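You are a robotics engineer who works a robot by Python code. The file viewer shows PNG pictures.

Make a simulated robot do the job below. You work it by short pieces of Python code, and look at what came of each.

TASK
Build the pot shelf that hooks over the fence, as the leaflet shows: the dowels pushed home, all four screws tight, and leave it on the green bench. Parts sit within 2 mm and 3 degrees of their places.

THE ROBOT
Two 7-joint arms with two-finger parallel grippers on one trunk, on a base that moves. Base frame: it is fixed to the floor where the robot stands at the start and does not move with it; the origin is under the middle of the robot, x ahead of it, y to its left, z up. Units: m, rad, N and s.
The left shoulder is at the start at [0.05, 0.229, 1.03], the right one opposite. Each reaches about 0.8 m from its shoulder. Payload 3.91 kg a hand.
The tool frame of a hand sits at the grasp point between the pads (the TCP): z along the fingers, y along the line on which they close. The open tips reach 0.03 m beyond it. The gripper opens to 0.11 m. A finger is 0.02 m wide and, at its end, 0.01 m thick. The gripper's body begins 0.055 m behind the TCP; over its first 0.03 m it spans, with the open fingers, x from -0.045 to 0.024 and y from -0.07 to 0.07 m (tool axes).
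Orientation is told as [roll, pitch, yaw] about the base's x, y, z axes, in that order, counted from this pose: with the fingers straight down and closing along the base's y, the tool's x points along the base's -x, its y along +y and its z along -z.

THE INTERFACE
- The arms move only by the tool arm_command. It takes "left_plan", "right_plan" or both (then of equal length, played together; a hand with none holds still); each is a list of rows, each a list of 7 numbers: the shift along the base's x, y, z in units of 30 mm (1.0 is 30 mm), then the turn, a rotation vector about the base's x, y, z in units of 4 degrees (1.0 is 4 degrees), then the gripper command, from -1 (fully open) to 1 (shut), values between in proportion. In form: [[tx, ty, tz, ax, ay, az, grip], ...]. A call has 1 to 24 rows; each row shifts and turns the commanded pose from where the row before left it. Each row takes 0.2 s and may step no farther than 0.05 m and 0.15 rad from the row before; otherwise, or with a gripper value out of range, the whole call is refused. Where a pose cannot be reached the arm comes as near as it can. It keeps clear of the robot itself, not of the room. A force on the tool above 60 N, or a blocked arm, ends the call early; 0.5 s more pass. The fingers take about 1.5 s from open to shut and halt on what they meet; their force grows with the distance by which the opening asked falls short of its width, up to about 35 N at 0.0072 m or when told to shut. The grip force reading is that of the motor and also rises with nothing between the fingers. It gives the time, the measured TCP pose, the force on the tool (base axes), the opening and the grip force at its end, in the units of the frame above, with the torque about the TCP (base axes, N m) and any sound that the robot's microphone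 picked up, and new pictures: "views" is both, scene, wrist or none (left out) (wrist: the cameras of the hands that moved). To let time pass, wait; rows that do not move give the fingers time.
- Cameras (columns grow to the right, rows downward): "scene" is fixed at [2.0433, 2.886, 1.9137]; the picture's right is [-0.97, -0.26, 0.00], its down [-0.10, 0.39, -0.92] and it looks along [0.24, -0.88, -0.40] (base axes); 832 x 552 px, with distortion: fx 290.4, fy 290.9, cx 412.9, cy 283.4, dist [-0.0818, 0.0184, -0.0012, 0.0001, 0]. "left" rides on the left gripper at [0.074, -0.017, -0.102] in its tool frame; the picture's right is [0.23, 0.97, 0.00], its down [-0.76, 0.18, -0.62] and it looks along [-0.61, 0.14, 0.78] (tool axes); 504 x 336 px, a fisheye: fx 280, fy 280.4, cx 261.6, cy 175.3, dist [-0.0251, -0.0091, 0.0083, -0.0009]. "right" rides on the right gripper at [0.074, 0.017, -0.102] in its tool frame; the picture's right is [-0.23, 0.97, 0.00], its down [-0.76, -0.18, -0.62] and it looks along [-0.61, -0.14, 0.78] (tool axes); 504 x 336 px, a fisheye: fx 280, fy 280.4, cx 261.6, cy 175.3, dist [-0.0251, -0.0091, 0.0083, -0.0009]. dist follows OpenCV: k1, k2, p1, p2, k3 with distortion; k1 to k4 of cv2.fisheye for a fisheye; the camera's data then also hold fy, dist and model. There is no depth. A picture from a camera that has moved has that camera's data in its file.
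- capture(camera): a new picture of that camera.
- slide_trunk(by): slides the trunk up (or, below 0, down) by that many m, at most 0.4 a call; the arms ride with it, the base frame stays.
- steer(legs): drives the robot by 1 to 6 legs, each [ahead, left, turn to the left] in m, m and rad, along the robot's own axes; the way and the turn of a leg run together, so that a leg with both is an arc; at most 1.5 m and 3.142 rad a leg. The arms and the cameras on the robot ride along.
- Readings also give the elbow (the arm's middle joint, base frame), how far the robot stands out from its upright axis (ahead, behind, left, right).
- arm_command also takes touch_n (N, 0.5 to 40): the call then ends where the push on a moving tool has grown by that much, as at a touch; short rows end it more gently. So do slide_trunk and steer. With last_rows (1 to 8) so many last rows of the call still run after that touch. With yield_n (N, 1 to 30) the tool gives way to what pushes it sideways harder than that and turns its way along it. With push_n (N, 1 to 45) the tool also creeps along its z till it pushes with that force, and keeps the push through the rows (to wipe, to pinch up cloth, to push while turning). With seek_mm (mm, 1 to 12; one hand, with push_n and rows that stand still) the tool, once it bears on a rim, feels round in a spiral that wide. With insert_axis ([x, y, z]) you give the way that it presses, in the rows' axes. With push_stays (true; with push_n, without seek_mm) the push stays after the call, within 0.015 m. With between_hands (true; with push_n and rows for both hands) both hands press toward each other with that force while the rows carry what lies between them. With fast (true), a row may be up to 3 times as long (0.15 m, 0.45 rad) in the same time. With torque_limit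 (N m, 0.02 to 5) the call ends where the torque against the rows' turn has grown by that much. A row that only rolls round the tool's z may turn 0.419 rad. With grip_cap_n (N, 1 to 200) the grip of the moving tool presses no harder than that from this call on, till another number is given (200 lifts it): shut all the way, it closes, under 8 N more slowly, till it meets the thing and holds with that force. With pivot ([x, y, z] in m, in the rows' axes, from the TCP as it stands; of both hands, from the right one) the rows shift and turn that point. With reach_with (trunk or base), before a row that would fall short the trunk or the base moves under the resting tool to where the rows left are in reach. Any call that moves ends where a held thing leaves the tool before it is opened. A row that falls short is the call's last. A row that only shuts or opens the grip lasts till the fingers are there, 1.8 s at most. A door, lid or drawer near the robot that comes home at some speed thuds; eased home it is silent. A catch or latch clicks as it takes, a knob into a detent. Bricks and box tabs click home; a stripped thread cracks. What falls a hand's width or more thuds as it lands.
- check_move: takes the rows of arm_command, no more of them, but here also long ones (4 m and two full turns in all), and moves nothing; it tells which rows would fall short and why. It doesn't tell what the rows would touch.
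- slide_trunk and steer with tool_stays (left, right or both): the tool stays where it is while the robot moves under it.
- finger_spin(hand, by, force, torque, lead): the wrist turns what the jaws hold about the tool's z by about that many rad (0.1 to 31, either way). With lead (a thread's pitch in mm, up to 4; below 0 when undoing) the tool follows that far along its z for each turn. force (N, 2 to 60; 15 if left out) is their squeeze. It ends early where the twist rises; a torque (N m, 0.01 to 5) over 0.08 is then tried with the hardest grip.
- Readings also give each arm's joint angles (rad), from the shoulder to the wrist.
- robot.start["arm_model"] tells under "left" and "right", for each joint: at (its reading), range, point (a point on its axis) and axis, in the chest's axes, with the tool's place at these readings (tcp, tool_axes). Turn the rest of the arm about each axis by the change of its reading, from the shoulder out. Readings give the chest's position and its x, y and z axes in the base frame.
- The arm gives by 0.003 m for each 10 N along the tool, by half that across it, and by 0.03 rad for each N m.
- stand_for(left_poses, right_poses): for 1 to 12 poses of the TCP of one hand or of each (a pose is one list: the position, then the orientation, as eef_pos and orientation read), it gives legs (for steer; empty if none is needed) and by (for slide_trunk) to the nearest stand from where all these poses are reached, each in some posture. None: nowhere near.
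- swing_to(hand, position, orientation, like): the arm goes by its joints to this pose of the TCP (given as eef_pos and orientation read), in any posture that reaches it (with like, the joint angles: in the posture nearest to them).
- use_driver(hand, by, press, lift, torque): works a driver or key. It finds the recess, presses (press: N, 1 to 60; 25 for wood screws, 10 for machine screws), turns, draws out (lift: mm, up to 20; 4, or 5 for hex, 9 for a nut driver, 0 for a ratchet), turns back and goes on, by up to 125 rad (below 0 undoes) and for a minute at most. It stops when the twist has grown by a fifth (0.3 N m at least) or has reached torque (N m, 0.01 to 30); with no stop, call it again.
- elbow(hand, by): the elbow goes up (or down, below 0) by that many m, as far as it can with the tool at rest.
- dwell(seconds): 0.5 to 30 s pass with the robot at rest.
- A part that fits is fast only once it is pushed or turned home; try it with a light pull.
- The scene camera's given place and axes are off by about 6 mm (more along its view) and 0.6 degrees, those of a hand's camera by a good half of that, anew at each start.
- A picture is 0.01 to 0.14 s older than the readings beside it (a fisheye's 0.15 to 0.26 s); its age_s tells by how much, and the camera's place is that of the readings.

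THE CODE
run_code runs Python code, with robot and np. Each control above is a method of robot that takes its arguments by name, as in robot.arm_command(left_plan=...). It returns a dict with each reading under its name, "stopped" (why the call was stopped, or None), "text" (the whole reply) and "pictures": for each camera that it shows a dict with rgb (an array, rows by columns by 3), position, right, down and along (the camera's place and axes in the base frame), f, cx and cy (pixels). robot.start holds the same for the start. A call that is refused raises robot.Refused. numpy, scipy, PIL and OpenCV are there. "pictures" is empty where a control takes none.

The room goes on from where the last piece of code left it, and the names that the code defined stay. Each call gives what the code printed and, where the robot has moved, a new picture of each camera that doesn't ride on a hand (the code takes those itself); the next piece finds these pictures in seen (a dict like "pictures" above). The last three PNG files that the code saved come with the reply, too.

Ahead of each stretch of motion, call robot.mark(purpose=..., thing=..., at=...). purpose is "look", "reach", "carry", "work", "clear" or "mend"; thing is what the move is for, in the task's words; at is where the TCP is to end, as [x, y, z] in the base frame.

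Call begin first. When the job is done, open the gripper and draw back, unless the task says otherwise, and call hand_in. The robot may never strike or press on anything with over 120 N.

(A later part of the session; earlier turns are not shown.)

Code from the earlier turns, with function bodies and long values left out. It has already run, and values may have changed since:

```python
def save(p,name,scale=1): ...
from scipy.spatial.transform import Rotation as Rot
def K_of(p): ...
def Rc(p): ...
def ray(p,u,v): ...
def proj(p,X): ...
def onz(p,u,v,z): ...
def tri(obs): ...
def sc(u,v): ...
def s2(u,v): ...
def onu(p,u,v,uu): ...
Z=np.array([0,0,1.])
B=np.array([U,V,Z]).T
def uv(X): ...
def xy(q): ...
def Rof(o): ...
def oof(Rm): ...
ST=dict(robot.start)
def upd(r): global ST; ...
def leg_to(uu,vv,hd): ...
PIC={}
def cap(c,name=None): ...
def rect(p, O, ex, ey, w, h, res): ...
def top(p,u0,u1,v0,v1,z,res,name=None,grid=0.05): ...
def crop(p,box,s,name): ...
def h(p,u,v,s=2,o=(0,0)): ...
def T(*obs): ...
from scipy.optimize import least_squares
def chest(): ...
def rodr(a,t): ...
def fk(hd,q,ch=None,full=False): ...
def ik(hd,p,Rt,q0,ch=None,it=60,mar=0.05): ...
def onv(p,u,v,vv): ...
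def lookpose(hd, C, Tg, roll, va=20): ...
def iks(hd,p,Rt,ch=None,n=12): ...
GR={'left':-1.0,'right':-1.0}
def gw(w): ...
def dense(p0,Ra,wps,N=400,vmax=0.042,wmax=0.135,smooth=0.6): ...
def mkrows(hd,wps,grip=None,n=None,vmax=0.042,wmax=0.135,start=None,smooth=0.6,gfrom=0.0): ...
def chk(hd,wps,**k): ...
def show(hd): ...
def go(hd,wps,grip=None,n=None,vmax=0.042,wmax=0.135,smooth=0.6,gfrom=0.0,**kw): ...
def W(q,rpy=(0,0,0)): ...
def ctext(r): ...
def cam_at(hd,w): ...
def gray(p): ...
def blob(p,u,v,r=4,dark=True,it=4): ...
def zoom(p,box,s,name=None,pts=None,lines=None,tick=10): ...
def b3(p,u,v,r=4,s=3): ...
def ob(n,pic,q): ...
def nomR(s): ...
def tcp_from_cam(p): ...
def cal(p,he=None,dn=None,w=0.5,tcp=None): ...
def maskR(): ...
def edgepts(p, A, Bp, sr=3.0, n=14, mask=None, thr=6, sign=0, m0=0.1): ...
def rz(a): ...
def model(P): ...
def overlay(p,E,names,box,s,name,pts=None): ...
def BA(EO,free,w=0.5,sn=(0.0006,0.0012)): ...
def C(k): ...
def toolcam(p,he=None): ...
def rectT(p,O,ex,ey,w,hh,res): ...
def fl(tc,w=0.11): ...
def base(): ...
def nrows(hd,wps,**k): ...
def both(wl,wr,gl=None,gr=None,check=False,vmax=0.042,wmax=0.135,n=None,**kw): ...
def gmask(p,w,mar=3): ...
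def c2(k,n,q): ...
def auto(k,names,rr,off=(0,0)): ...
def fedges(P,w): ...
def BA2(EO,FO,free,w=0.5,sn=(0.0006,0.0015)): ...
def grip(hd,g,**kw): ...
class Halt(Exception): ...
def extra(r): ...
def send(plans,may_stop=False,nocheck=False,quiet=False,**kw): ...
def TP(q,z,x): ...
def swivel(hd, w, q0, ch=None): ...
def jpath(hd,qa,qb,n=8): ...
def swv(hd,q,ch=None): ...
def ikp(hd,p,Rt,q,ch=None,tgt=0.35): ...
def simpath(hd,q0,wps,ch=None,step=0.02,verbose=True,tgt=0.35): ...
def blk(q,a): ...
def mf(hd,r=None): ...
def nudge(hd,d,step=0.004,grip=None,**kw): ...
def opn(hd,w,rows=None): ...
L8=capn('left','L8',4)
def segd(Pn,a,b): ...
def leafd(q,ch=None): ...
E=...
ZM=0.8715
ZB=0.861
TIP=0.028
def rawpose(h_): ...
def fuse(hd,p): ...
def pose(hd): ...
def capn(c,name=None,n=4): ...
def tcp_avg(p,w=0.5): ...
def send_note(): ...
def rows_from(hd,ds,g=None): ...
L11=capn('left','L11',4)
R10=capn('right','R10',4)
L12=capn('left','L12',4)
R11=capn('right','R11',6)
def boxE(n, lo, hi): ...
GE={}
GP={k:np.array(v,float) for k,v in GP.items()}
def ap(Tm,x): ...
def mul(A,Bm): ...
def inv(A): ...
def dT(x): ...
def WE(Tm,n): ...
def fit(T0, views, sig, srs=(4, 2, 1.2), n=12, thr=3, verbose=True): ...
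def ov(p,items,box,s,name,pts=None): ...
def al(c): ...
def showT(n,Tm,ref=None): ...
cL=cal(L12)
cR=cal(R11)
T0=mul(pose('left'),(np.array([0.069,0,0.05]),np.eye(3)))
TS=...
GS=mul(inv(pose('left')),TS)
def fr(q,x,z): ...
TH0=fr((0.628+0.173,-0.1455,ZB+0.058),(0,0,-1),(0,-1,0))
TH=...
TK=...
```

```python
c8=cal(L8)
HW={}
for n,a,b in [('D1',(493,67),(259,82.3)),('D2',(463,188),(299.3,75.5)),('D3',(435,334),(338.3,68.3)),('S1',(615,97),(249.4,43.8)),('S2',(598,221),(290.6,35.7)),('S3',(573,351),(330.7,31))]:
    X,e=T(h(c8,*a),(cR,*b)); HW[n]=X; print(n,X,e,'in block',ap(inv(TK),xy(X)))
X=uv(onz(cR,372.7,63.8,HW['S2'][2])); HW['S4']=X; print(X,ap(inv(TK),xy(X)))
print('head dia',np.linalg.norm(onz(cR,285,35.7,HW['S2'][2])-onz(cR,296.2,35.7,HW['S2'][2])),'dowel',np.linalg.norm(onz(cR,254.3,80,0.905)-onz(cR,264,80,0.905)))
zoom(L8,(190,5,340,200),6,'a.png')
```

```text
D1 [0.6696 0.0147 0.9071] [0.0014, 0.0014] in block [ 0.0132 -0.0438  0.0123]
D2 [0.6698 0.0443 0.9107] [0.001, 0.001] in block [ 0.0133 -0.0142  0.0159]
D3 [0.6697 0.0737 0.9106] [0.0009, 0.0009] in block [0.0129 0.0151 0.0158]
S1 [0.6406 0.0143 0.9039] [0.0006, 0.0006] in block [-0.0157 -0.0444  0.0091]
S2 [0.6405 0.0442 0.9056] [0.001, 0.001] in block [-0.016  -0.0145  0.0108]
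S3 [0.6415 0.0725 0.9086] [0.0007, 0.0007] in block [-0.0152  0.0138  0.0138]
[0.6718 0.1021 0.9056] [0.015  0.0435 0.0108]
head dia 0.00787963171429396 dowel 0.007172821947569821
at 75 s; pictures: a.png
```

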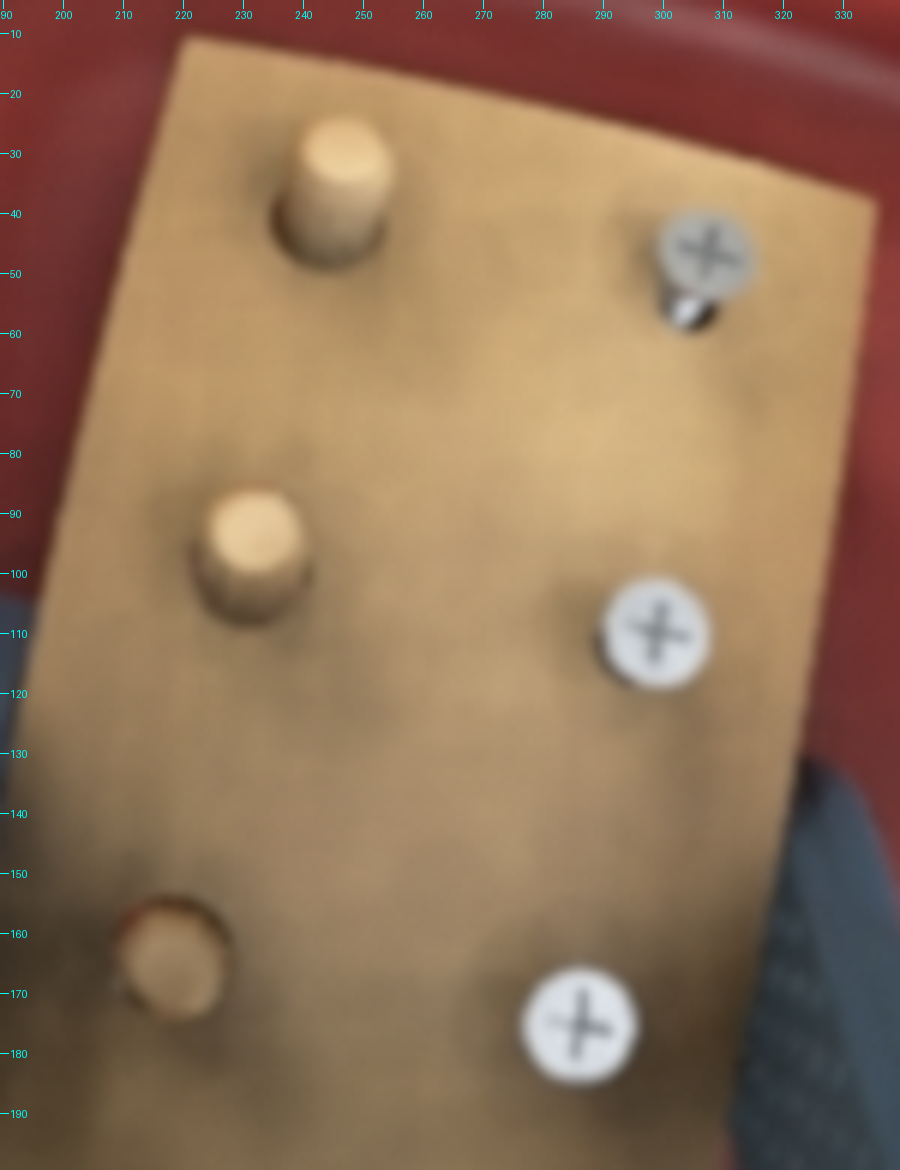

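```python
def hold(Tobj,G): return mul(Tobj,inv(G))
P1=fr((0.81,-0.11,ZM+0.14),(0,0,1),(0,-1,0))
w_end=hold(P1,GS); print(uv(w_end[0]))
robot.mark(purpose='carry',thing='the shelf board',at=list(w_end[0]))
r=upd(robot.slide_trunk(by=0.04)); base(); show('left')
up=lambda w,d:(w[0]+np.array([0,0,d]),w[1])
wl=[TP((0.835,0.07,1.02),(0,-1,-0.05),(0,0,-1)),TP((0.83,-0.01,1.01),(0,-1,0),(1,0,0)),TP((0.815,-0.055,0.985),(0,-1,0),(0.25,0,1)),up(w_end,0.008)]
o=simpath('left',ST['left_joint angles'],wl)
r=go('left',wl,wmax=0.146)
r=nudge('left',[0,0,-0.014],step=0.002,touch_n=3,may_stop=True)
showT('shelf',mul(pose('left'),GS))
```

```text
[ 0.8098 -0.0572  0.9441]
base uv [ 0.2982 -0.0413] hd 0.38 chest z 1.2629 t 76.1
left uvz [0.8416 0.1194 0.9836] rpy(b) [-80.17   0.05  -0.35] w 0.0178 gf 35.0 F [ 0.2 -0.1 -2. ] M [ 0.1  -0.02  0.03] elbow [0.604 0.349 1.191] q [ 1.33  0.59 -2.1   0.89  0.3   1.27  2.53]
   [0.84 0.07 1.02] q [ 1.3   0.61 -1.93  1.05  0.27  1.16  0.99] err 0.0 elbow [0.6  0.36 1.19]
   [ 0.83 -0.01  1.01] q [ 1.29  0.46 -1.98  1.05  0.42  1.05 -0.69] err 0.0 elbow [0.62 0.31 1.18]
   [ 0.82 -0.06  0.98] q [ 1.25  0.36 -2.01  1.04  0.49  0.99 -2.1 ] err 0.0002 elbow [0.62 0.28 1.16]
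   [ 0.81 -0.06  0.95] q [ 1.17  0.31 -2.01  0.93  0.49  1.04 -2.38] err 0.0001 elbow [0.62 0.27 1.14]
left uvz [ 0.8078 -0.0588  0.951 ] rpy(b) [ 118.29   89.81 -151.82] w 0.0178 gf 35.1 F [-0.3 -0.5 -1.9] M [ 0.16 -0.01 -0.02] elbow [0.56  0.266 1.052] q [ 0.77  0.3  -1.09  0.94 -0.54  1.05 -1.92]
  err mm [-1.9 -1.6 -1.1] deg [-0.05  0.16 -0.06]
NOTE: stopped in row 7 (left hand): the force on the tool changed by as much as was asked; the commanded pose now lies on the row's line, as far along as the tool got ["stopped in row 7 (left hand): the force on the tool changed by as much as was asked; the commanded pose now lies on the row's line, as far along as the tool got"]
left uvz [ 0.8093 -0.0572  0.9425] rpy(b) [-72.58  89.9   17.41] w 0.0178 gf 34.6 F [0.5 0.4 0.5] M [0.2  0.04 0.01] elbow [0.557 0.262 1.05 ] q [ 0.77  0.28 -1.08  0.88 -0.55  1.07 -1.95]
shelf at [ 0.8095 -0.11    1.0098] axes [[-0.0018, -0.0013, 1.0], [-1.0, -0.0006, -0.0018], [0.0006, -1.0, -0.0013]]
at 86 s; pictures: scene
```

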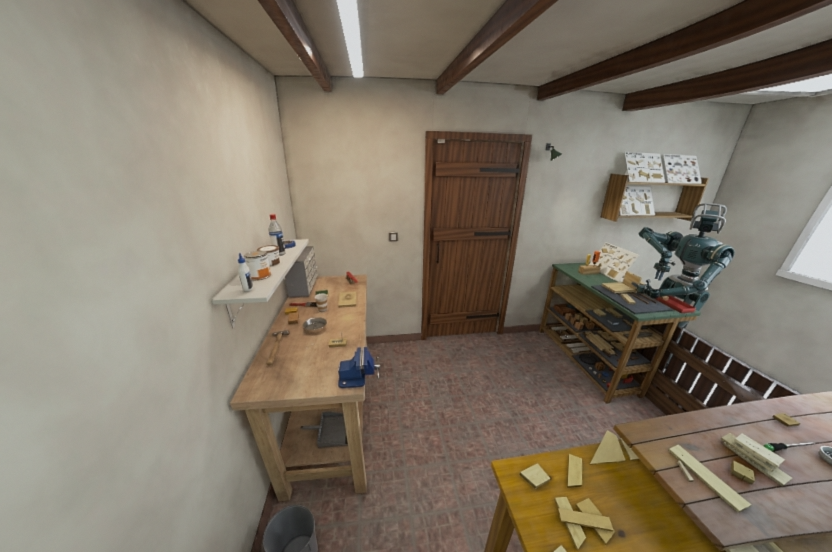

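```python
for n,q in [('D1',(259,82.3)),('D2',(299.3,75.5)),('D3',(338.3,68.3))]: HW[n]=uv(onz(cR,*q,0.909)); print(n,HW[n])
d=HW['D1']; gd=W((d[0],d[1],0.9265))
robot.mark(purpose='reach',thing='the first dowel',at=list(gd[0]))
r=go('right',[up(gd,0.04),gd],grip=gw(0.02),vmax=0.03); print(leafd(ST['right_joint angles']))
R12=capn('right','R12',4)
r=grip('right',1)
R13=capn('right','R13',4)
zoom(R12,(180,70,340,200),6,'a.png'); zoom(R13,(180,70,340,200),6,'b.png')
```

```text
D1 [0.6701 0.014  0.909 ]
D2 [0.6712 0.0437 0.909 ]
D3 [0.6706 0.0733 0.909 ]
right uvz [0.67   0.0138 0.9272] rpy(b) [0.28 0.12 0.01] w 0.0196 gf 0.1 F [ 1.1 -1.2 -0.5] M [0.01 0.01 0.01] elbow [ 0.654 -0.246  1.267] q [ 1.62 -0.01 -2.1   1.61 -1.53  1.03 -1.55]
  err mm [-0.2 -0.2  0.7] deg [0.28 0.12 0.01]
[0.147, 0.15, 0.304]
right uvz [0.6694 0.0142 0.9271] rpy(b) [0.08 0.11 0.07] w 0.0063 gf 35.2 F [-0.1  0.6  0.1] M [0.01 0.01 0.01] elbow [ 0.657 -0.245  1.27 ] q [ 1.62 -0.01 -2.1   1.6  -1.52  1.03 -1.55]
at 88 s; pictures: scene, a.png, b.png
```

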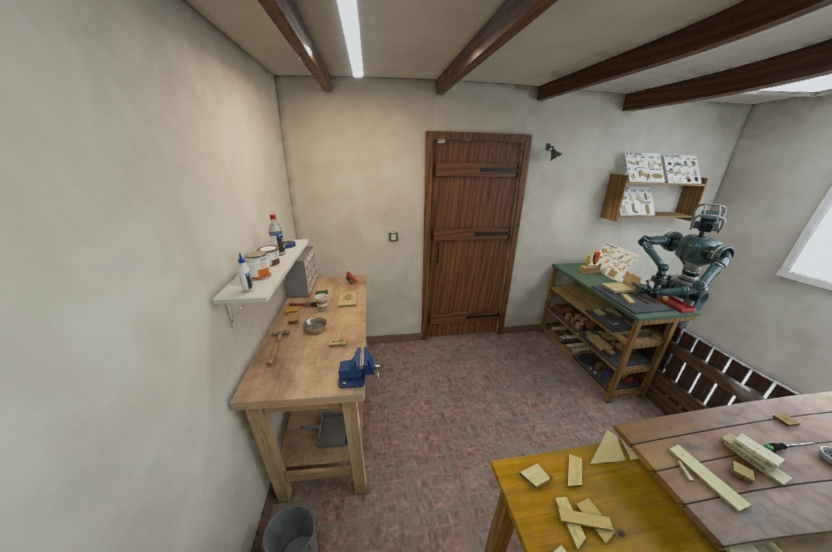

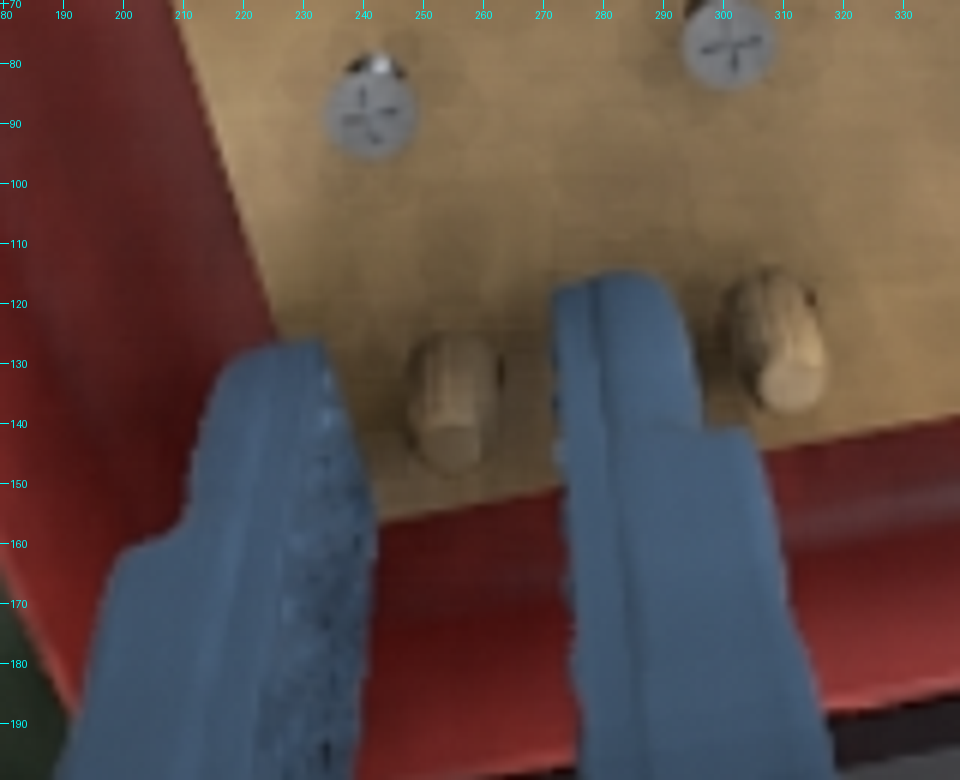

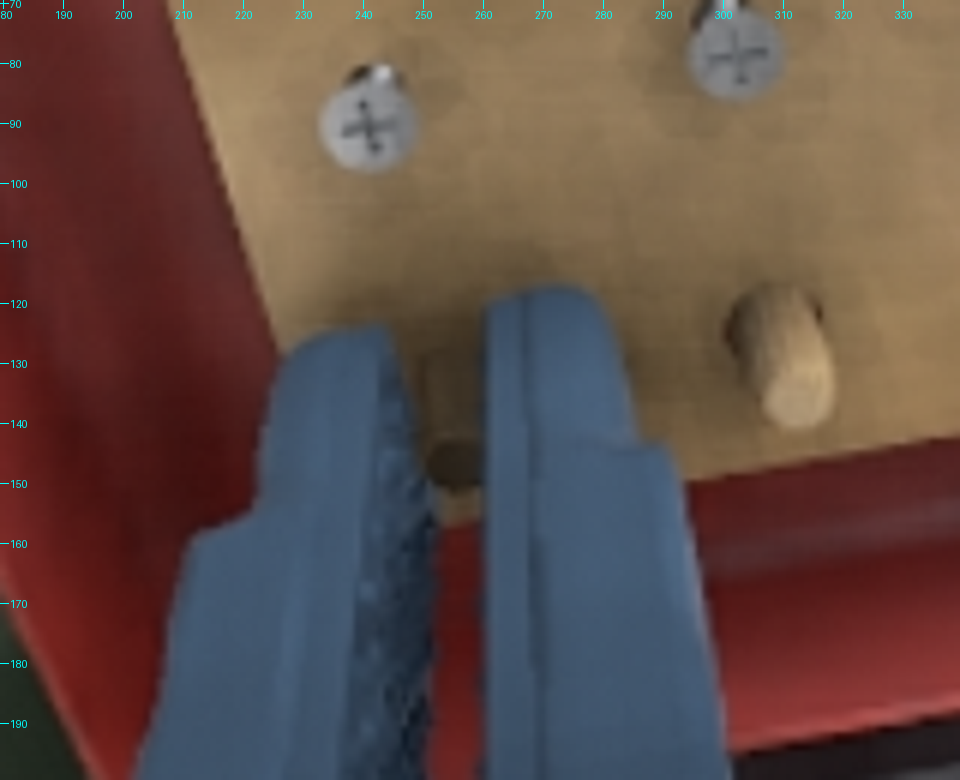

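```python
def settle(t=0.5):
    r=upd(robot.dwell(seconds=t)); return r
def look(*hs,n=4):
    settle(); return [capn(c,'%s%d'%(c[0].upper(),100+len(PIC)),n) for c in hs]
TS=mul(pose('left'),GS); hq=uv(TS[0])
robot.mark(purpose='carry',thing='the first dowel',at=list(xy([hq[0],hq[1],1.04])))
p,Rm=pose('right')
r=go('right',[(p+[0,0,0.035],Rm),W((0.71,-0.02,1.085)),W((hq[0]-0.005,hq[1]+0.003,1.09)),W((hq[0],hq[1],1.075))],smooth=0.4)
Ra,La=look('right','left'); cR=cal(Ra); cL=cal(La)
ov(cR,[(TS,al('S')+['d0','p+','p-'])],(100,20,420,200),4,'a.png'); ov(cL,[(TS,al('S'))],(100,0,420,240),3,'b.png'); zoom(Ra,(230,70,290,160),12,'c.png',tick=5)
```

```text
right uvz [ 0.8124 -0.1103  1.075 ] rpy(b) [0.08 0.14 0.06] w 0.0063 gf 35.0 F [0.1 0.2 0.2] M [0.01 0.04 0.  ] elbow [ 0.638 -0.347  1.332] q [ 1.83  0.32 -1.95  1.4  -1.27  1.33 -2.14]
  err mm [ 2.7 -0.3 -0. ] deg [0.08 0.14 0.06]
at 90 s; pictures: scene, a.png, b.png, c.png
```

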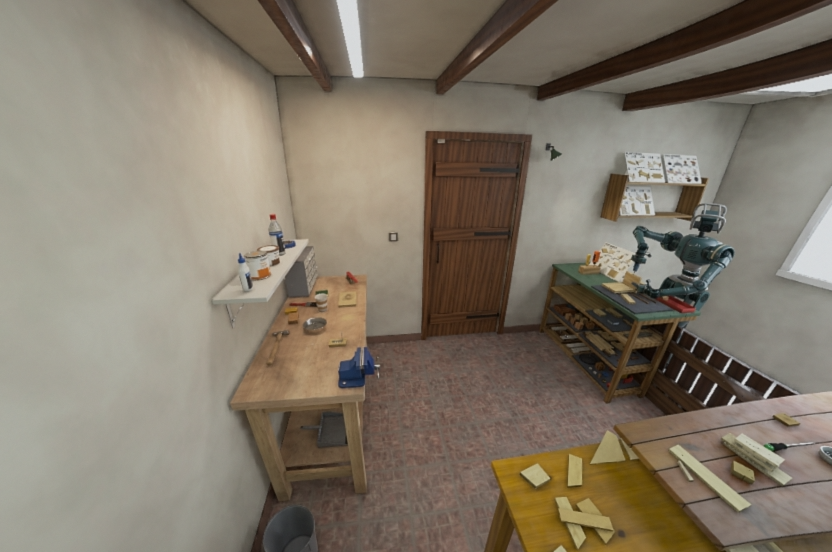

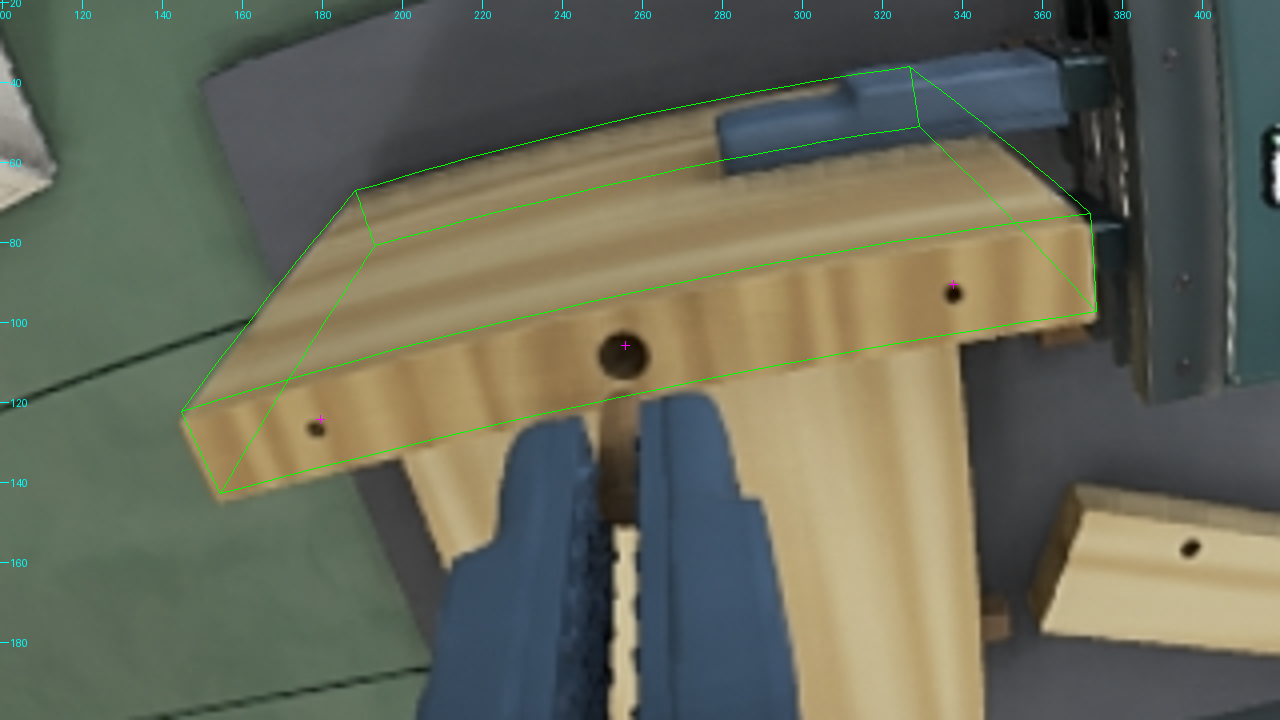

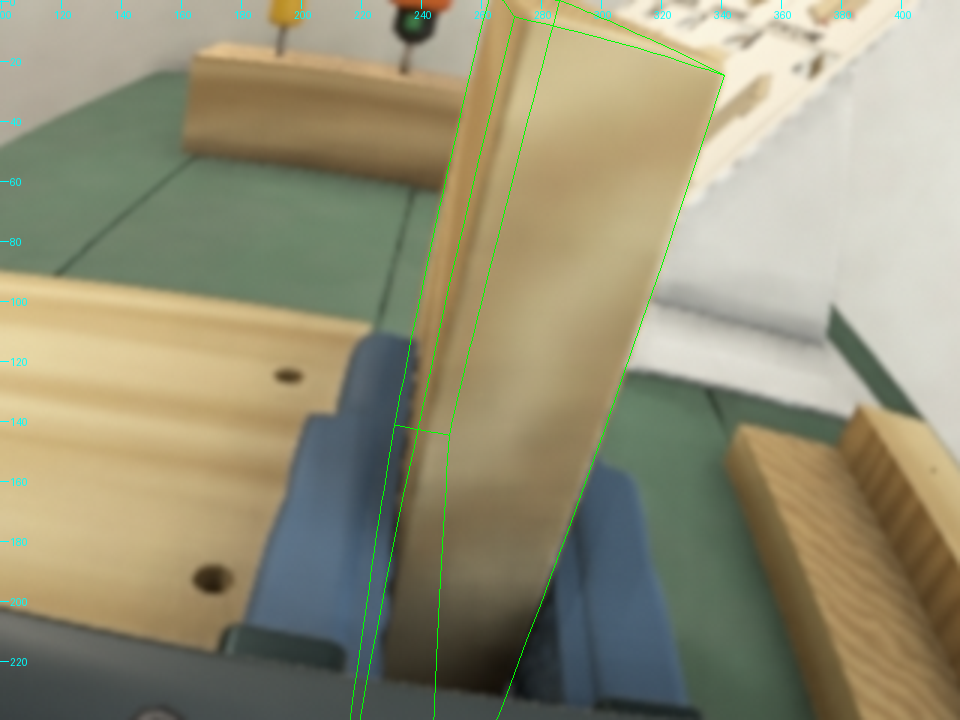

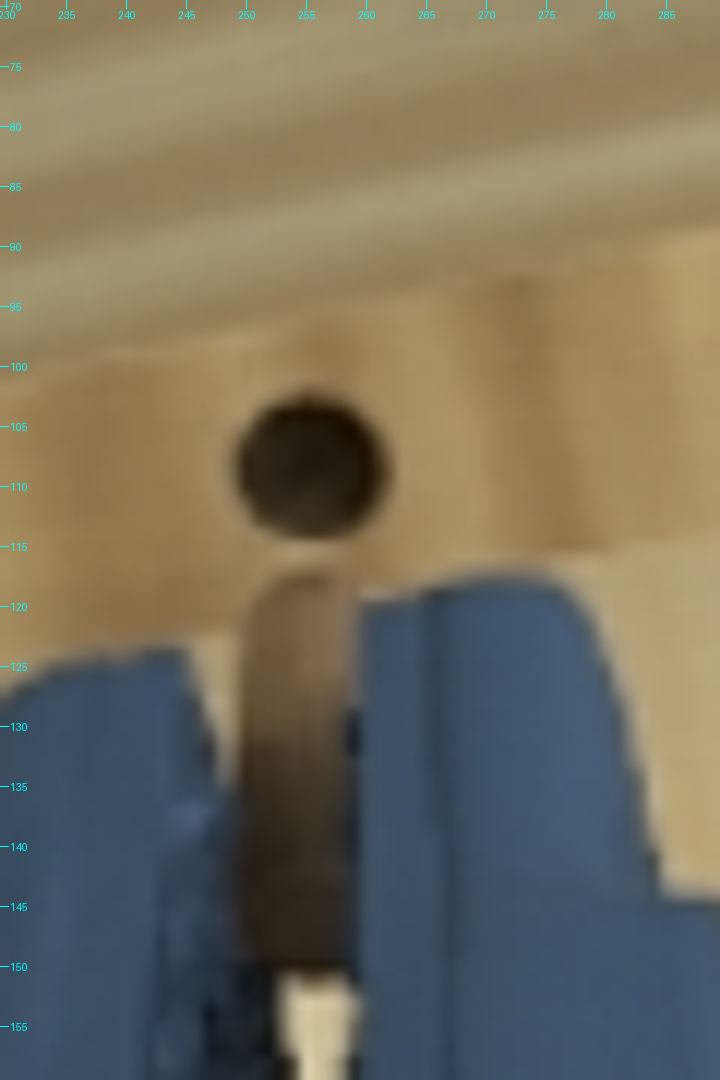

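```python
def onplane(p,u,v,P0,nrm):
    o,d=ray(p,u,v); return o+d*((np.array(P0)-o)@nrm)/(d@nrm)
tc=toolcam(Ra)
print('top far rim',onplane(tc,255.5,151.0,[0,0,0.018],Z),'top centre (R13)',onplane(tc,255.2,146.6,[0,0,0.018],Z))
for Ld in [0.03,0.035,0.04]: print(Ld,'bottom near rim',onplane(tc,255.5,116.8,[0,0,0.018+Ld],Z),onplane(tc,255.5,116.8,[0,0,0.017+Ld],Z))
print('left side',onplane(tc,249.4,126,[0,0,0],np.array([1.,0,0])))
TS=fit(TS,[(cR,['Sx+y+','Sx+y-','Sx+z+','Sx+z-','Sx-y+','Sy+z+'],{'d0':blob(Ra,255.4,108.4,7),'p-':blob(Ra,337.7,92.6,3.5),'p+':blob(Ra,178.6,126.6,3.5)},gmask(Ra,0.0063))],[.002,.002,.002,.005,.005,.005])
showT('shelf',TS); showT('in L',TS,pose('left')); print('hole in R tool',ap(inv(pose('right')),TS[0]))
print('hole dia',np.linalg.norm(onz(cR,249,108.4,TS[0][2])-onz(cR,261.9,108.4,TS[0][2])))
```

```text
top far rim [-0.0028 -0.001   0.018 ] top centre (R13) [-0.0002 -0.0005  0.018 ]
0.03 bottom near rim [ 0.0022 -0.0002  0.048 ] [ 0.0027 -0.0001  0.047 ]
0.035 bottom near rim [-0.0002 -0.0009  0.053 ] [ 0.0003 -0.0007  0.052 ]
0.04 bottom near rim [-0.0026 -0.0015  0.058 ] [-0.0021 -0.0014  0.057 ]
left side [ 0.     -0.0043  0.0419]
fit d mm [ 1.45 -1.06  0.56] deg [ 0.05 -0.04  0.1 ] sd [0.25 0.14 0.12] [0.11 0.18 0.11] {(0, 'd0'): (-0.08, -0.08), (0, 'p-'): (-0.02, -0.15), (0, 'p+'): (0.27, 0.13), (0, 'Sx+y+'): (-0.05, 0.28, 12), (0, 'Sx+y-'): (-0.03, 0.19, 8), (0, 'Sx+z+'): (-0.03, 0.04, 12), (0, 'Sx+z-'): (-0.01, 0.13, 12), (0, 'Sx-y+'): (0.01, 0.12, 11), (0, 'Sy+z+'): (0.08, 0.16, 12)}
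shelf at [ 0.8108 -0.1106  1.0111] axes [[-0.0051, -0.0025, 1.0], [-1.0, -0.0027, -0.0051], [0.0027, -1.0, -0.0025]]
in L mm [68.66 -1.4  53.3 ] deg [ 0.13 -0.09  0.12]
hole in R tool [ 0.0006 -0.0008  0.0639]
hole dia 0.008430635007652546
at 90 s; pictures: none, as the robot has not moved
```

```python
robot.mark(purpose='work',thing='the first dowel',at=list(xy([0.811,-0.1107,1.04])))
z0=pose('right')[0][2]
r=send({'right':rows_from('right',[[-0.001,-0.0004,-0.006],[0,0,-0.005]]+[[0,0,-0.002]]*7)},touch_n=5,may_stop=True)
print('went down',z0-pose('right')[0][2]); show('left')
Ra,=look('right'); zoom(Ra,(200,70,320,170),8,'c.png',tick=5)
```

```text
NOTE: stopped in row 9 (right hand): the force on the tool changed by as much as was asked; the commanded pose now lies on the row's line, as far along as the tool got ["stopped in row 9 (right hand): the force on the tool changed by as much as was asked; the commanded pose now lies on the row's line, as far along as the tool got"]
right uvz [ 0.8095 -0.1103  1.0546] rpy(b) [ 0.17  0.09 -0.08] w 0.0063 gf 35.0 F [-0.1  0.  -1.3] M [ 0.05 -0.03 -0.01] elbow [ 0.641 -0.345  1.323] q [ 1.79  0.32 -1.96  1.41 -1.3   1.3  -2.13]
went down 0.020347576878493534
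left uvz [ 0.8095 -0.0573  0.9424] rpy(b) [-61.62  89.86  28.31] w 0.0178 gf 35.4 F [-0.1  0.4  1.2] M [0.07 0.06 0.03] elbow [0.557 0.262 1.05 ] q [ 0.77  0.28 -1.08  0.88 -0.55  1.08 -1.95]
at 93 s; pictures: scene, c.png
```

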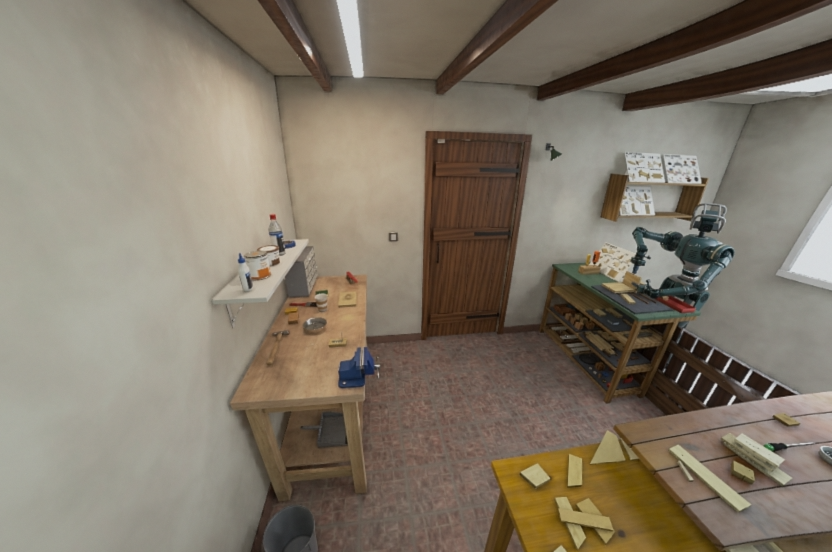

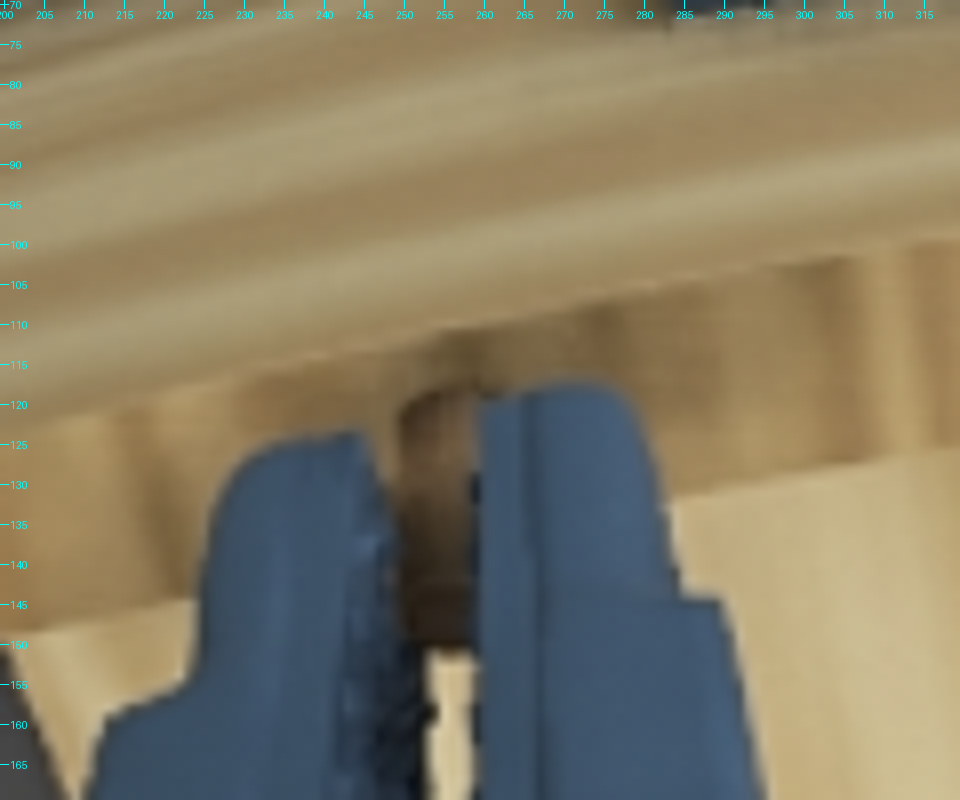

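```python
def still(hd,n,g=None): return [[0,0,0,0,0,0,GR[hd] if g is None else g]]*n
r=send({'right':still('right',8)},push_n=25,may_stop=True,nocheck=True); print(mf('right',r)); show('left')
Ra,=look('right'); show('right'); zoom(Ra,(200,70,320,170),8,'c.png',tick=5)
```

```text
right uvz [ 0.81   -0.1102  1.044 ] rpy(b) [ 0.06 -0.31  0.02] w 0.0064 gf 34.9 F [-1.6 -2.9 18.1] M [-0.07  0.06  0.04] elbow [ 0.646 -0.348  1.314] q [ 1.77  0.32 -1.97  1.41 -1.32  1.27 -2.12]
[-1.1276 -2.7587 15.38  ]
left uvz [ 0.8096 -0.0573  0.9425] rpy(b) [-40.55  89.91  49.43] w 0.0178 gf 35.4 F [ 2.7 -0.2 -2.5] M [0.04 0.04 0.05] elbow [0.561 0.26  1.051] q [ 0.77  0.28 -1.08  0.88 -0.54  1.08 -1.95]
right uvz [ 0.8099 -0.1102  1.044 ] rpy(b) [ 0.05 -0.32  0.02] w 0.0065 gf 34.9 F [-1.6 -3.1 18.6] M [-0.07  0.04  0.  ] elbow [ 0.646 -0.348  1.314] q [ 1.77  0.32 -1.97  1.41 -1.32  1.27 -2.12]
at 96 s; pictures: scene, c.png
```

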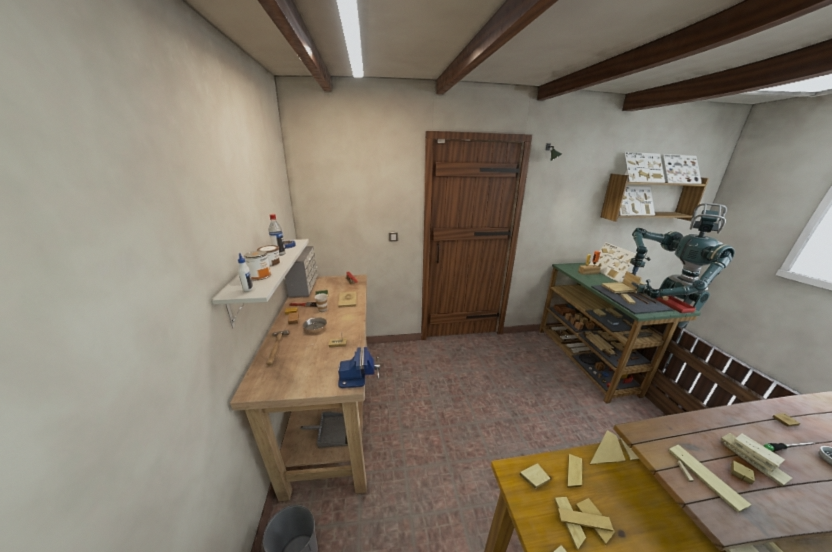

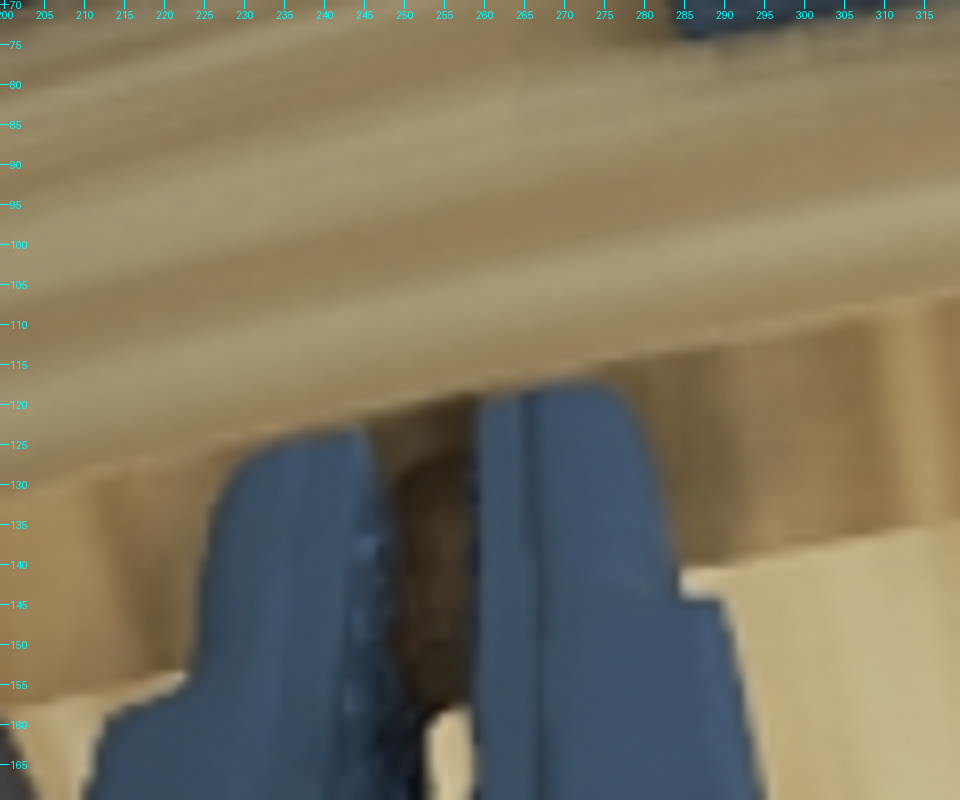

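```python
r=send({'right':rows_from('right',[[0,0,0.0052]])+still('right',1,gw(0.015))+rows_from('right',[[0,0,0.012],[0,0,0.014]],gw(0.015))})
Ra,=look('right'); cR=cal(Ra)
TS=fit(TS,[(cR,['Sx+y+','Sx+y-','Sx+z+','Sx+z-','Sx-y+','Sy+z+'],{'p-':blob(Ra,*proj(cR,ap(TS,GP['p-']))[0],3.5),'p+':blob(Ra,*proj(cR,ap(TS,GP['p+']))[0],3.5)},gmask(Ra,0.015))],[.002,.002,.002,.005,.005,.005])
showT('shelf',TS)
zoom(Ra,(225,85,295,155),12,'c.png',tick=5,pts=proj(cR,ap(TS,[[x,0,0] for x in (0,.005,.01,.015,.02,.025)])))
```

```text
right uvz [ 0.8094 -0.1103  1.064 ] rpy(b) [ 0.1  -0.43  0.04] w 0.0152 gf 0.0 F [-0.7 -0.1 -0.8] M [-0.02 -0.04  0.  ] elbow [ 0.637 -0.351  1.325] q [ 1.8   0.33 -1.95  1.43 -1.31  1.31 -2.12]
fit d mm [ 0.7  -1.17 -0.4 ] deg [ 0.05 -0.01 -0.17] sd [0.23 0.14 0.14] [0.11 0.19 0.11] {(0, 'p-'): (-0.04, 0.06), (0, 'p+'): (0.22, 0.01), (0, 'Sx+y+'): (0.26, 0.63, 12), (0, 'Sx+y-'): (-0.16, 0.19, 8), (0, 'Sx+z+'): (-0.06, 0.09, 12), (0, 'Sx+z-'): (-0.01, 0.13, 12), (0, 'Sx-y+'): (-0.06, 0.36, 12), (0, 'Sy+z+'): (0.04, 0.13, 12)}
shelf at [ 0.8119 -0.1102  1.0118] axes [[-0.0021, -0.0028, 1.0], [-1.0, -0.0036, -0.0021], [0.0036, -1.0, -0.0028]]
at 98 s; pictures: scene, c.png
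```

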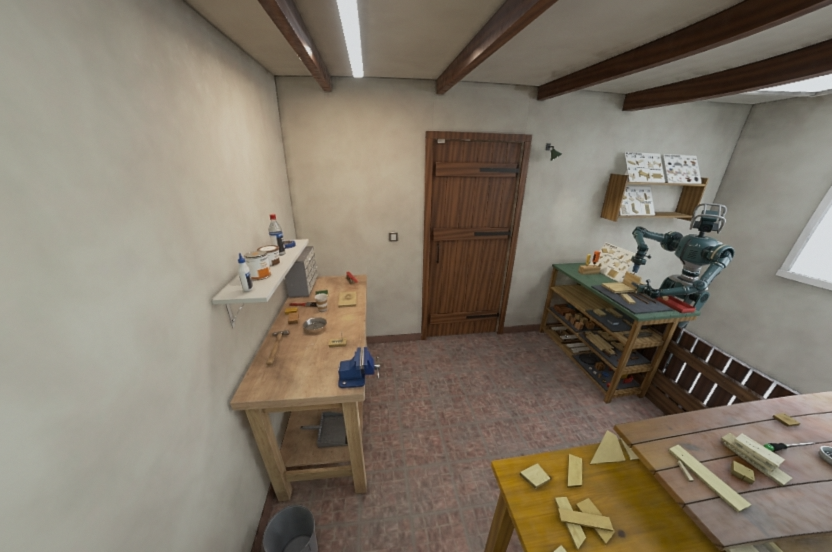

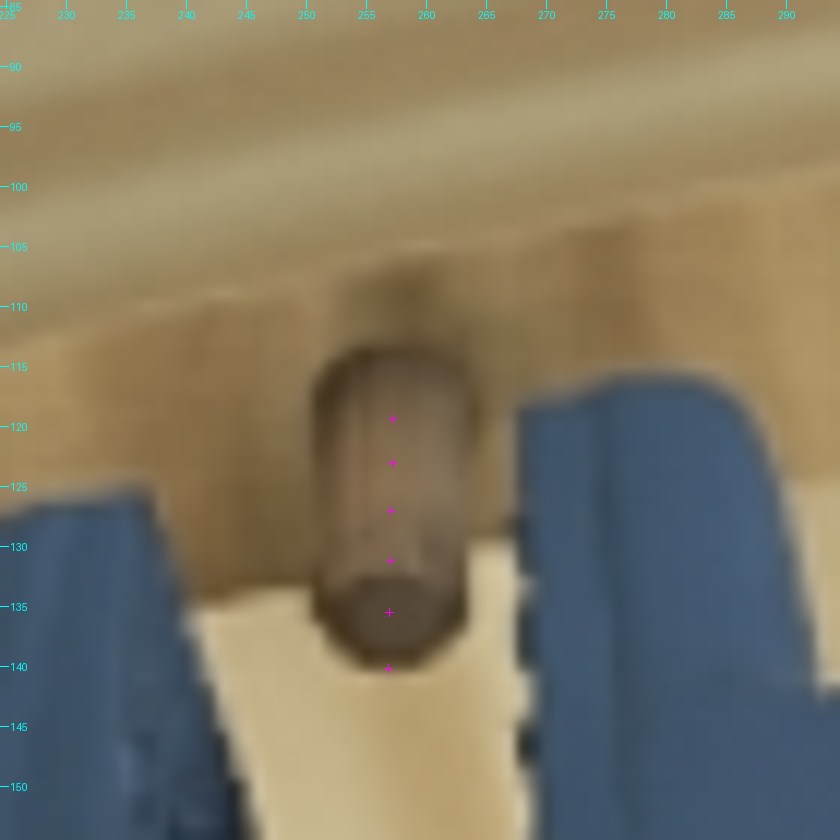

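```python
r=send({'right':rows_from('right',[[0.0015,0,0.001]],1.0)+still('right',2,1.0)})
r=send({'right':still('right',12)},push_n=40,may_stop=True,nocheck=True); print(mf('right',r),'proud mm',(pose('right')[0][2]-TIP-TS[0][2])*1e3); show('left')
print([l for l in r['text'].split('\n') if 'sound' in l or 'mic' in l])
```

```text
right uvz [ 0.8112 -0.1106  1.0643] rpy(b) [ 0.05 -0.37 -0.01] w 0.0 gf 25.4 F [ 0.3  0.2 -0.5] M [ 0.03 -0.02  0.01] elbow [ 0.641 -0.348  1.326] q [ 1.8   0.33 -1.95  1.42 -1.3   1.31 -2.12]
right uvz [ 0.8114 -0.111   1.0537] rpy(b) [ 0.11 -0.94  0.05] w 0.0 gf 25.0 F [-4.5 -5.8 39. ] M [-0.24  0.17  0.02] elbow [ 0.641 -0.348  1.317] q [ 1.78  0.33 -1.95  1.41 -1.33  1.29 -2.12]
[-3.7194 -4.3093 28.84  ] proud mm 13.889627986652275
left uvz [ 0.8101 -0.0568  0.9425] rpy(b) [-13.8   89.91  76.28] w 0.0178 gf 35.2 F [ 8.8 -0.2 -4.4] M [-0.03  0.07 -0.11] elbow [0.56  0.259 1.053] q [ 0.77  0.27 -1.08  0.86 -0.54  1.08 -1.95]
[]
at 101 s; pictures: scene
```

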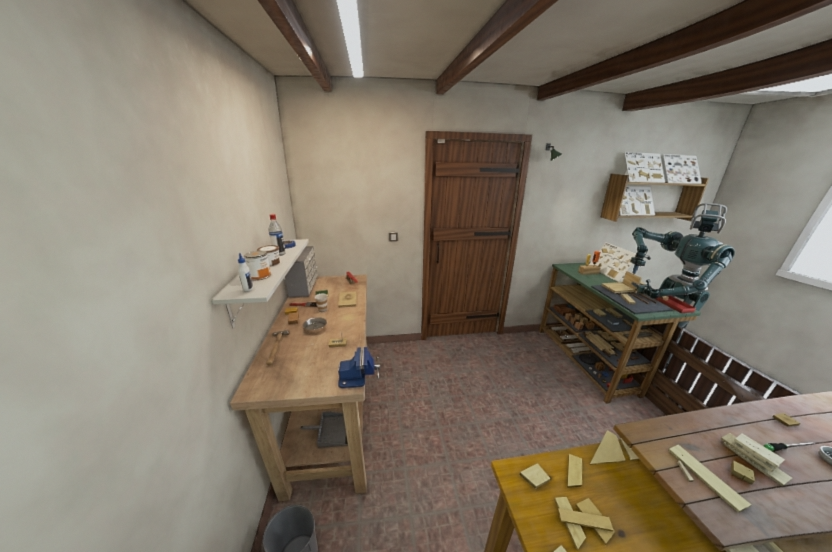

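```python
def proud(Tm,face='x+',pts=('p-','p+')):
    Ra,=look('right'); c=cal(Ra)
    f=face
    Tn=fit(Tm,[(c,['S'+f+'y+','S'+f+'y-','S'+f+'z+','S'+f+'z-'],{k:blob(Ra,*proj(c,ap(Tm,GP[k]))[0],3.5) for k in pts},gmask(Ra,ST['right_width']))],[.003,.003,.003,.005,.005,.005],verbose=False)
    tip=ap(inv(Tn),ap(pose('right'),[0,0,TIP])); print('tip in shelf frame mm',(tip*1e3).round(2),'F',mf('right').round(1)); return Tn,Ra
TS,Ra=proud(TS)
r=send({'right':still('right',8)},push_n=45,may_stop=True,nocheck=True)
TS,Rb=proud(TS)
```

```text
tip in shelf frame mm [14.1   0.05  0.01] F [-4.3 -5.9 39.3]
right uvz [ 0.8111 -0.111   1.0514] rpy(b) [ 0.11 -0.95  0.05] w 0.0 gf 25.2 F [-6.5 -7.  45.7] M [-0.2   0.24  0.07] elbow [ 0.642 -0.348  1.316] q [ 1.77  0.32 -1.95  1.41 -1.33  1.29 -2.12]
tip in shelf frame mm [12.44  0.1  -0.05] F [-6.4 -6.8 45.3]
at 104 s; pictures: scene
```

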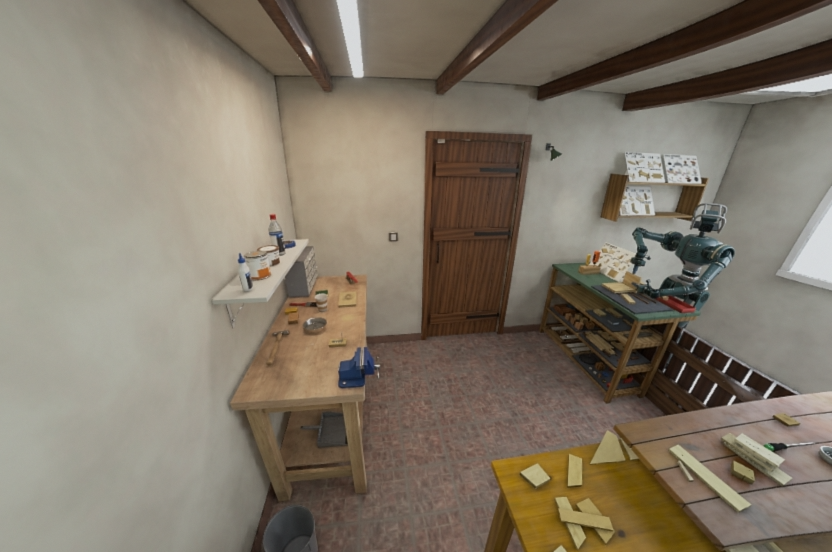

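```python
r=send({'right':rows_from('right',[[-0.0005,-0.0005,-0.001],[-0.0005,-0.0005,-0.001],[0,0,-0.001]])+still('right',3)},may_stop=True,nocheck=True); print(mf('right',r))
TS,Rb=proud(TS); show('left')
```

```text
right uvz [ 0.811  -0.1109  1.0515] rpy(b) [ 0.34 -0.84  0.1 ] w 0.0 gf 25.1 F [-5.3 -4.6 50.5] M [-0.1   0.22  0.06] elbow [ 0.642 -0.348  1.316] q [ 1.77  0.33 -1.95  1.41 -1.33  1.29 -2.13]
[-4.7619 -4.3339 49.29  ]
tip in shelf frame mm [12.41  0.06 -0.01] F [-5.  -4.8 49.7]
left uvz [ 0.8099 -0.0567  0.9423] rpy(b) [-26.11  89.88  64.06] w 0.0178 gf 35.2 F [ 9.3 -0.9 -5.7] M [-0.05  0.12 -0.1 ] elbow [0.562 0.258 1.053] q [ 0.77  0.27 -1.08  0.86 -0.54  1.08 -1.95]
at 105 s; pictures: scene
```

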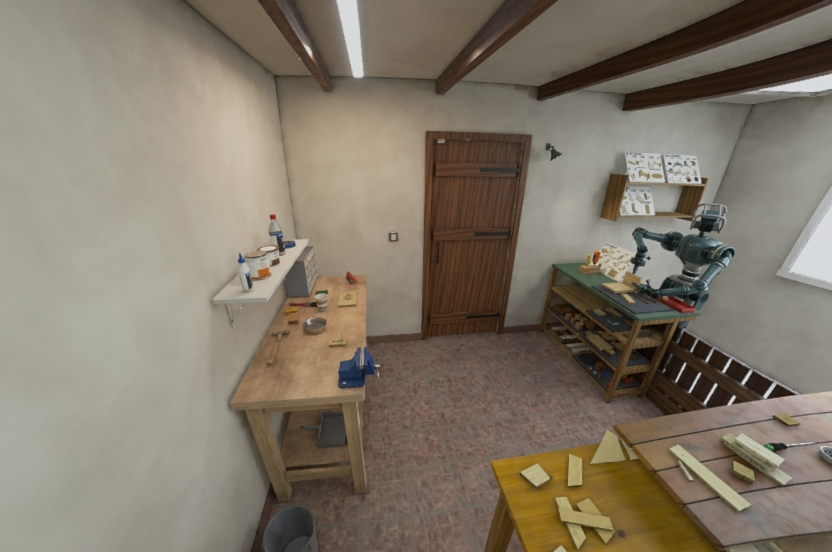

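```python
robot.mark(purpose='clear',thing='the first dowel',at=list(xy([0.811,-0.11,1.09])))
r=send({'right':rows_from('right',[[0,0,0.015],[0,0,0.025],[0,0,0.025]])}); show('left')
Ra,=look('right'); c=cal(Ra)
TS=fit(TS,[(c,['Sx+y+','Sx+y-','Sx+z+','Sx+z-','Sx-y+','Sy+z+'],{k:blob(Ra,*proj(c,ap(TS,GP[k]))[0],3.2) for k in ('p-','p+')},gmask(Ra,0))],[.003,.003,.003,.005,.005,.005])
showT('in L',TS,pose('left')); GS=mul(inv(pose('left')),TS); GS=(np.array([GS[0][0],-0.0004,GS[0][2]]),np.eye(3))
zoom(Ra,(225,70,295,140),12,'c.png',tick=5,pts=proj(c,ap(TS,[[x,0,0] for x in (0,.006,.012,.018)])))
PH=fr((0.81,-0.11,0.96),(0,0,-1),(0,-1,0))
wH=hold(PH,GS)
wl=[TP((0.81,-0.057,1.0),(0,-1,0),(0.5,0,1)),TP((0.81,-0.057,1.028),(0,-1,0),(1,0,0)),wH]
wr=[W((0.81,-0.11,1.17),(0,0,-20)),W((0.81,-0.11,1.17),(0,0,-90))]
print(both(wl,wr,None,gw(0.04),check=True,n=24,wmax=0.146))
```

```text
right uvz [ 0.8094 -0.112   1.087 ] rpy(b) [-0.14 -0.02  0.  ] w 0.0 gf 25.5 F [-0.5 -0.3  1. ] M [-0.   -0.01 -0.01] elbow [ 0.637 -0.355  1.334] q [ 1.83  0.34 -1.91  1.42 -1.29  1.37 -2.13]
left uvz [ 0.8097 -0.0571  0.9425] rpy(b) [-22.95  89.9   66.98] w 0.0178 gf 35.3 F [ 0.5  0.5 -1.5] M [ 0.07 -0.01 -0.05] elbow [0.559 0.259 1.053] q [ 0.77  0.28 -1.08  0.88 -0.55  1.07 -1.95]
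fit d mm [-0.2  -0.29  0.18] deg [-0.1  -0.02  0.05] sd [0.28 0.16 0.15] [0.12 0.21 0.12] {(0, 'p-'): (-0.0, -0.04), (0, 'p+'): (0.25, 0.05), (0, 'Sx+y+'): (0.17, 0.47, 11), (0, 'Sx+y-'): (-0.13, 0.21, 8), (0, 'Sx+z+'): (-0.11, 0.08, 12), (0, 'Sx+z-'): (-0.04, 0.15, 12), (0, 'Sx-y+'): (0.06, 0.15, 11), (0, 'Sy+z+'): (-0.04, 0.16, 12)}
in L mm [68.52 -2.31 53.55] deg [ 0.3  -0.14 -0.01]
every row is in reach
at 108 s; pictures: scene, c.png
```

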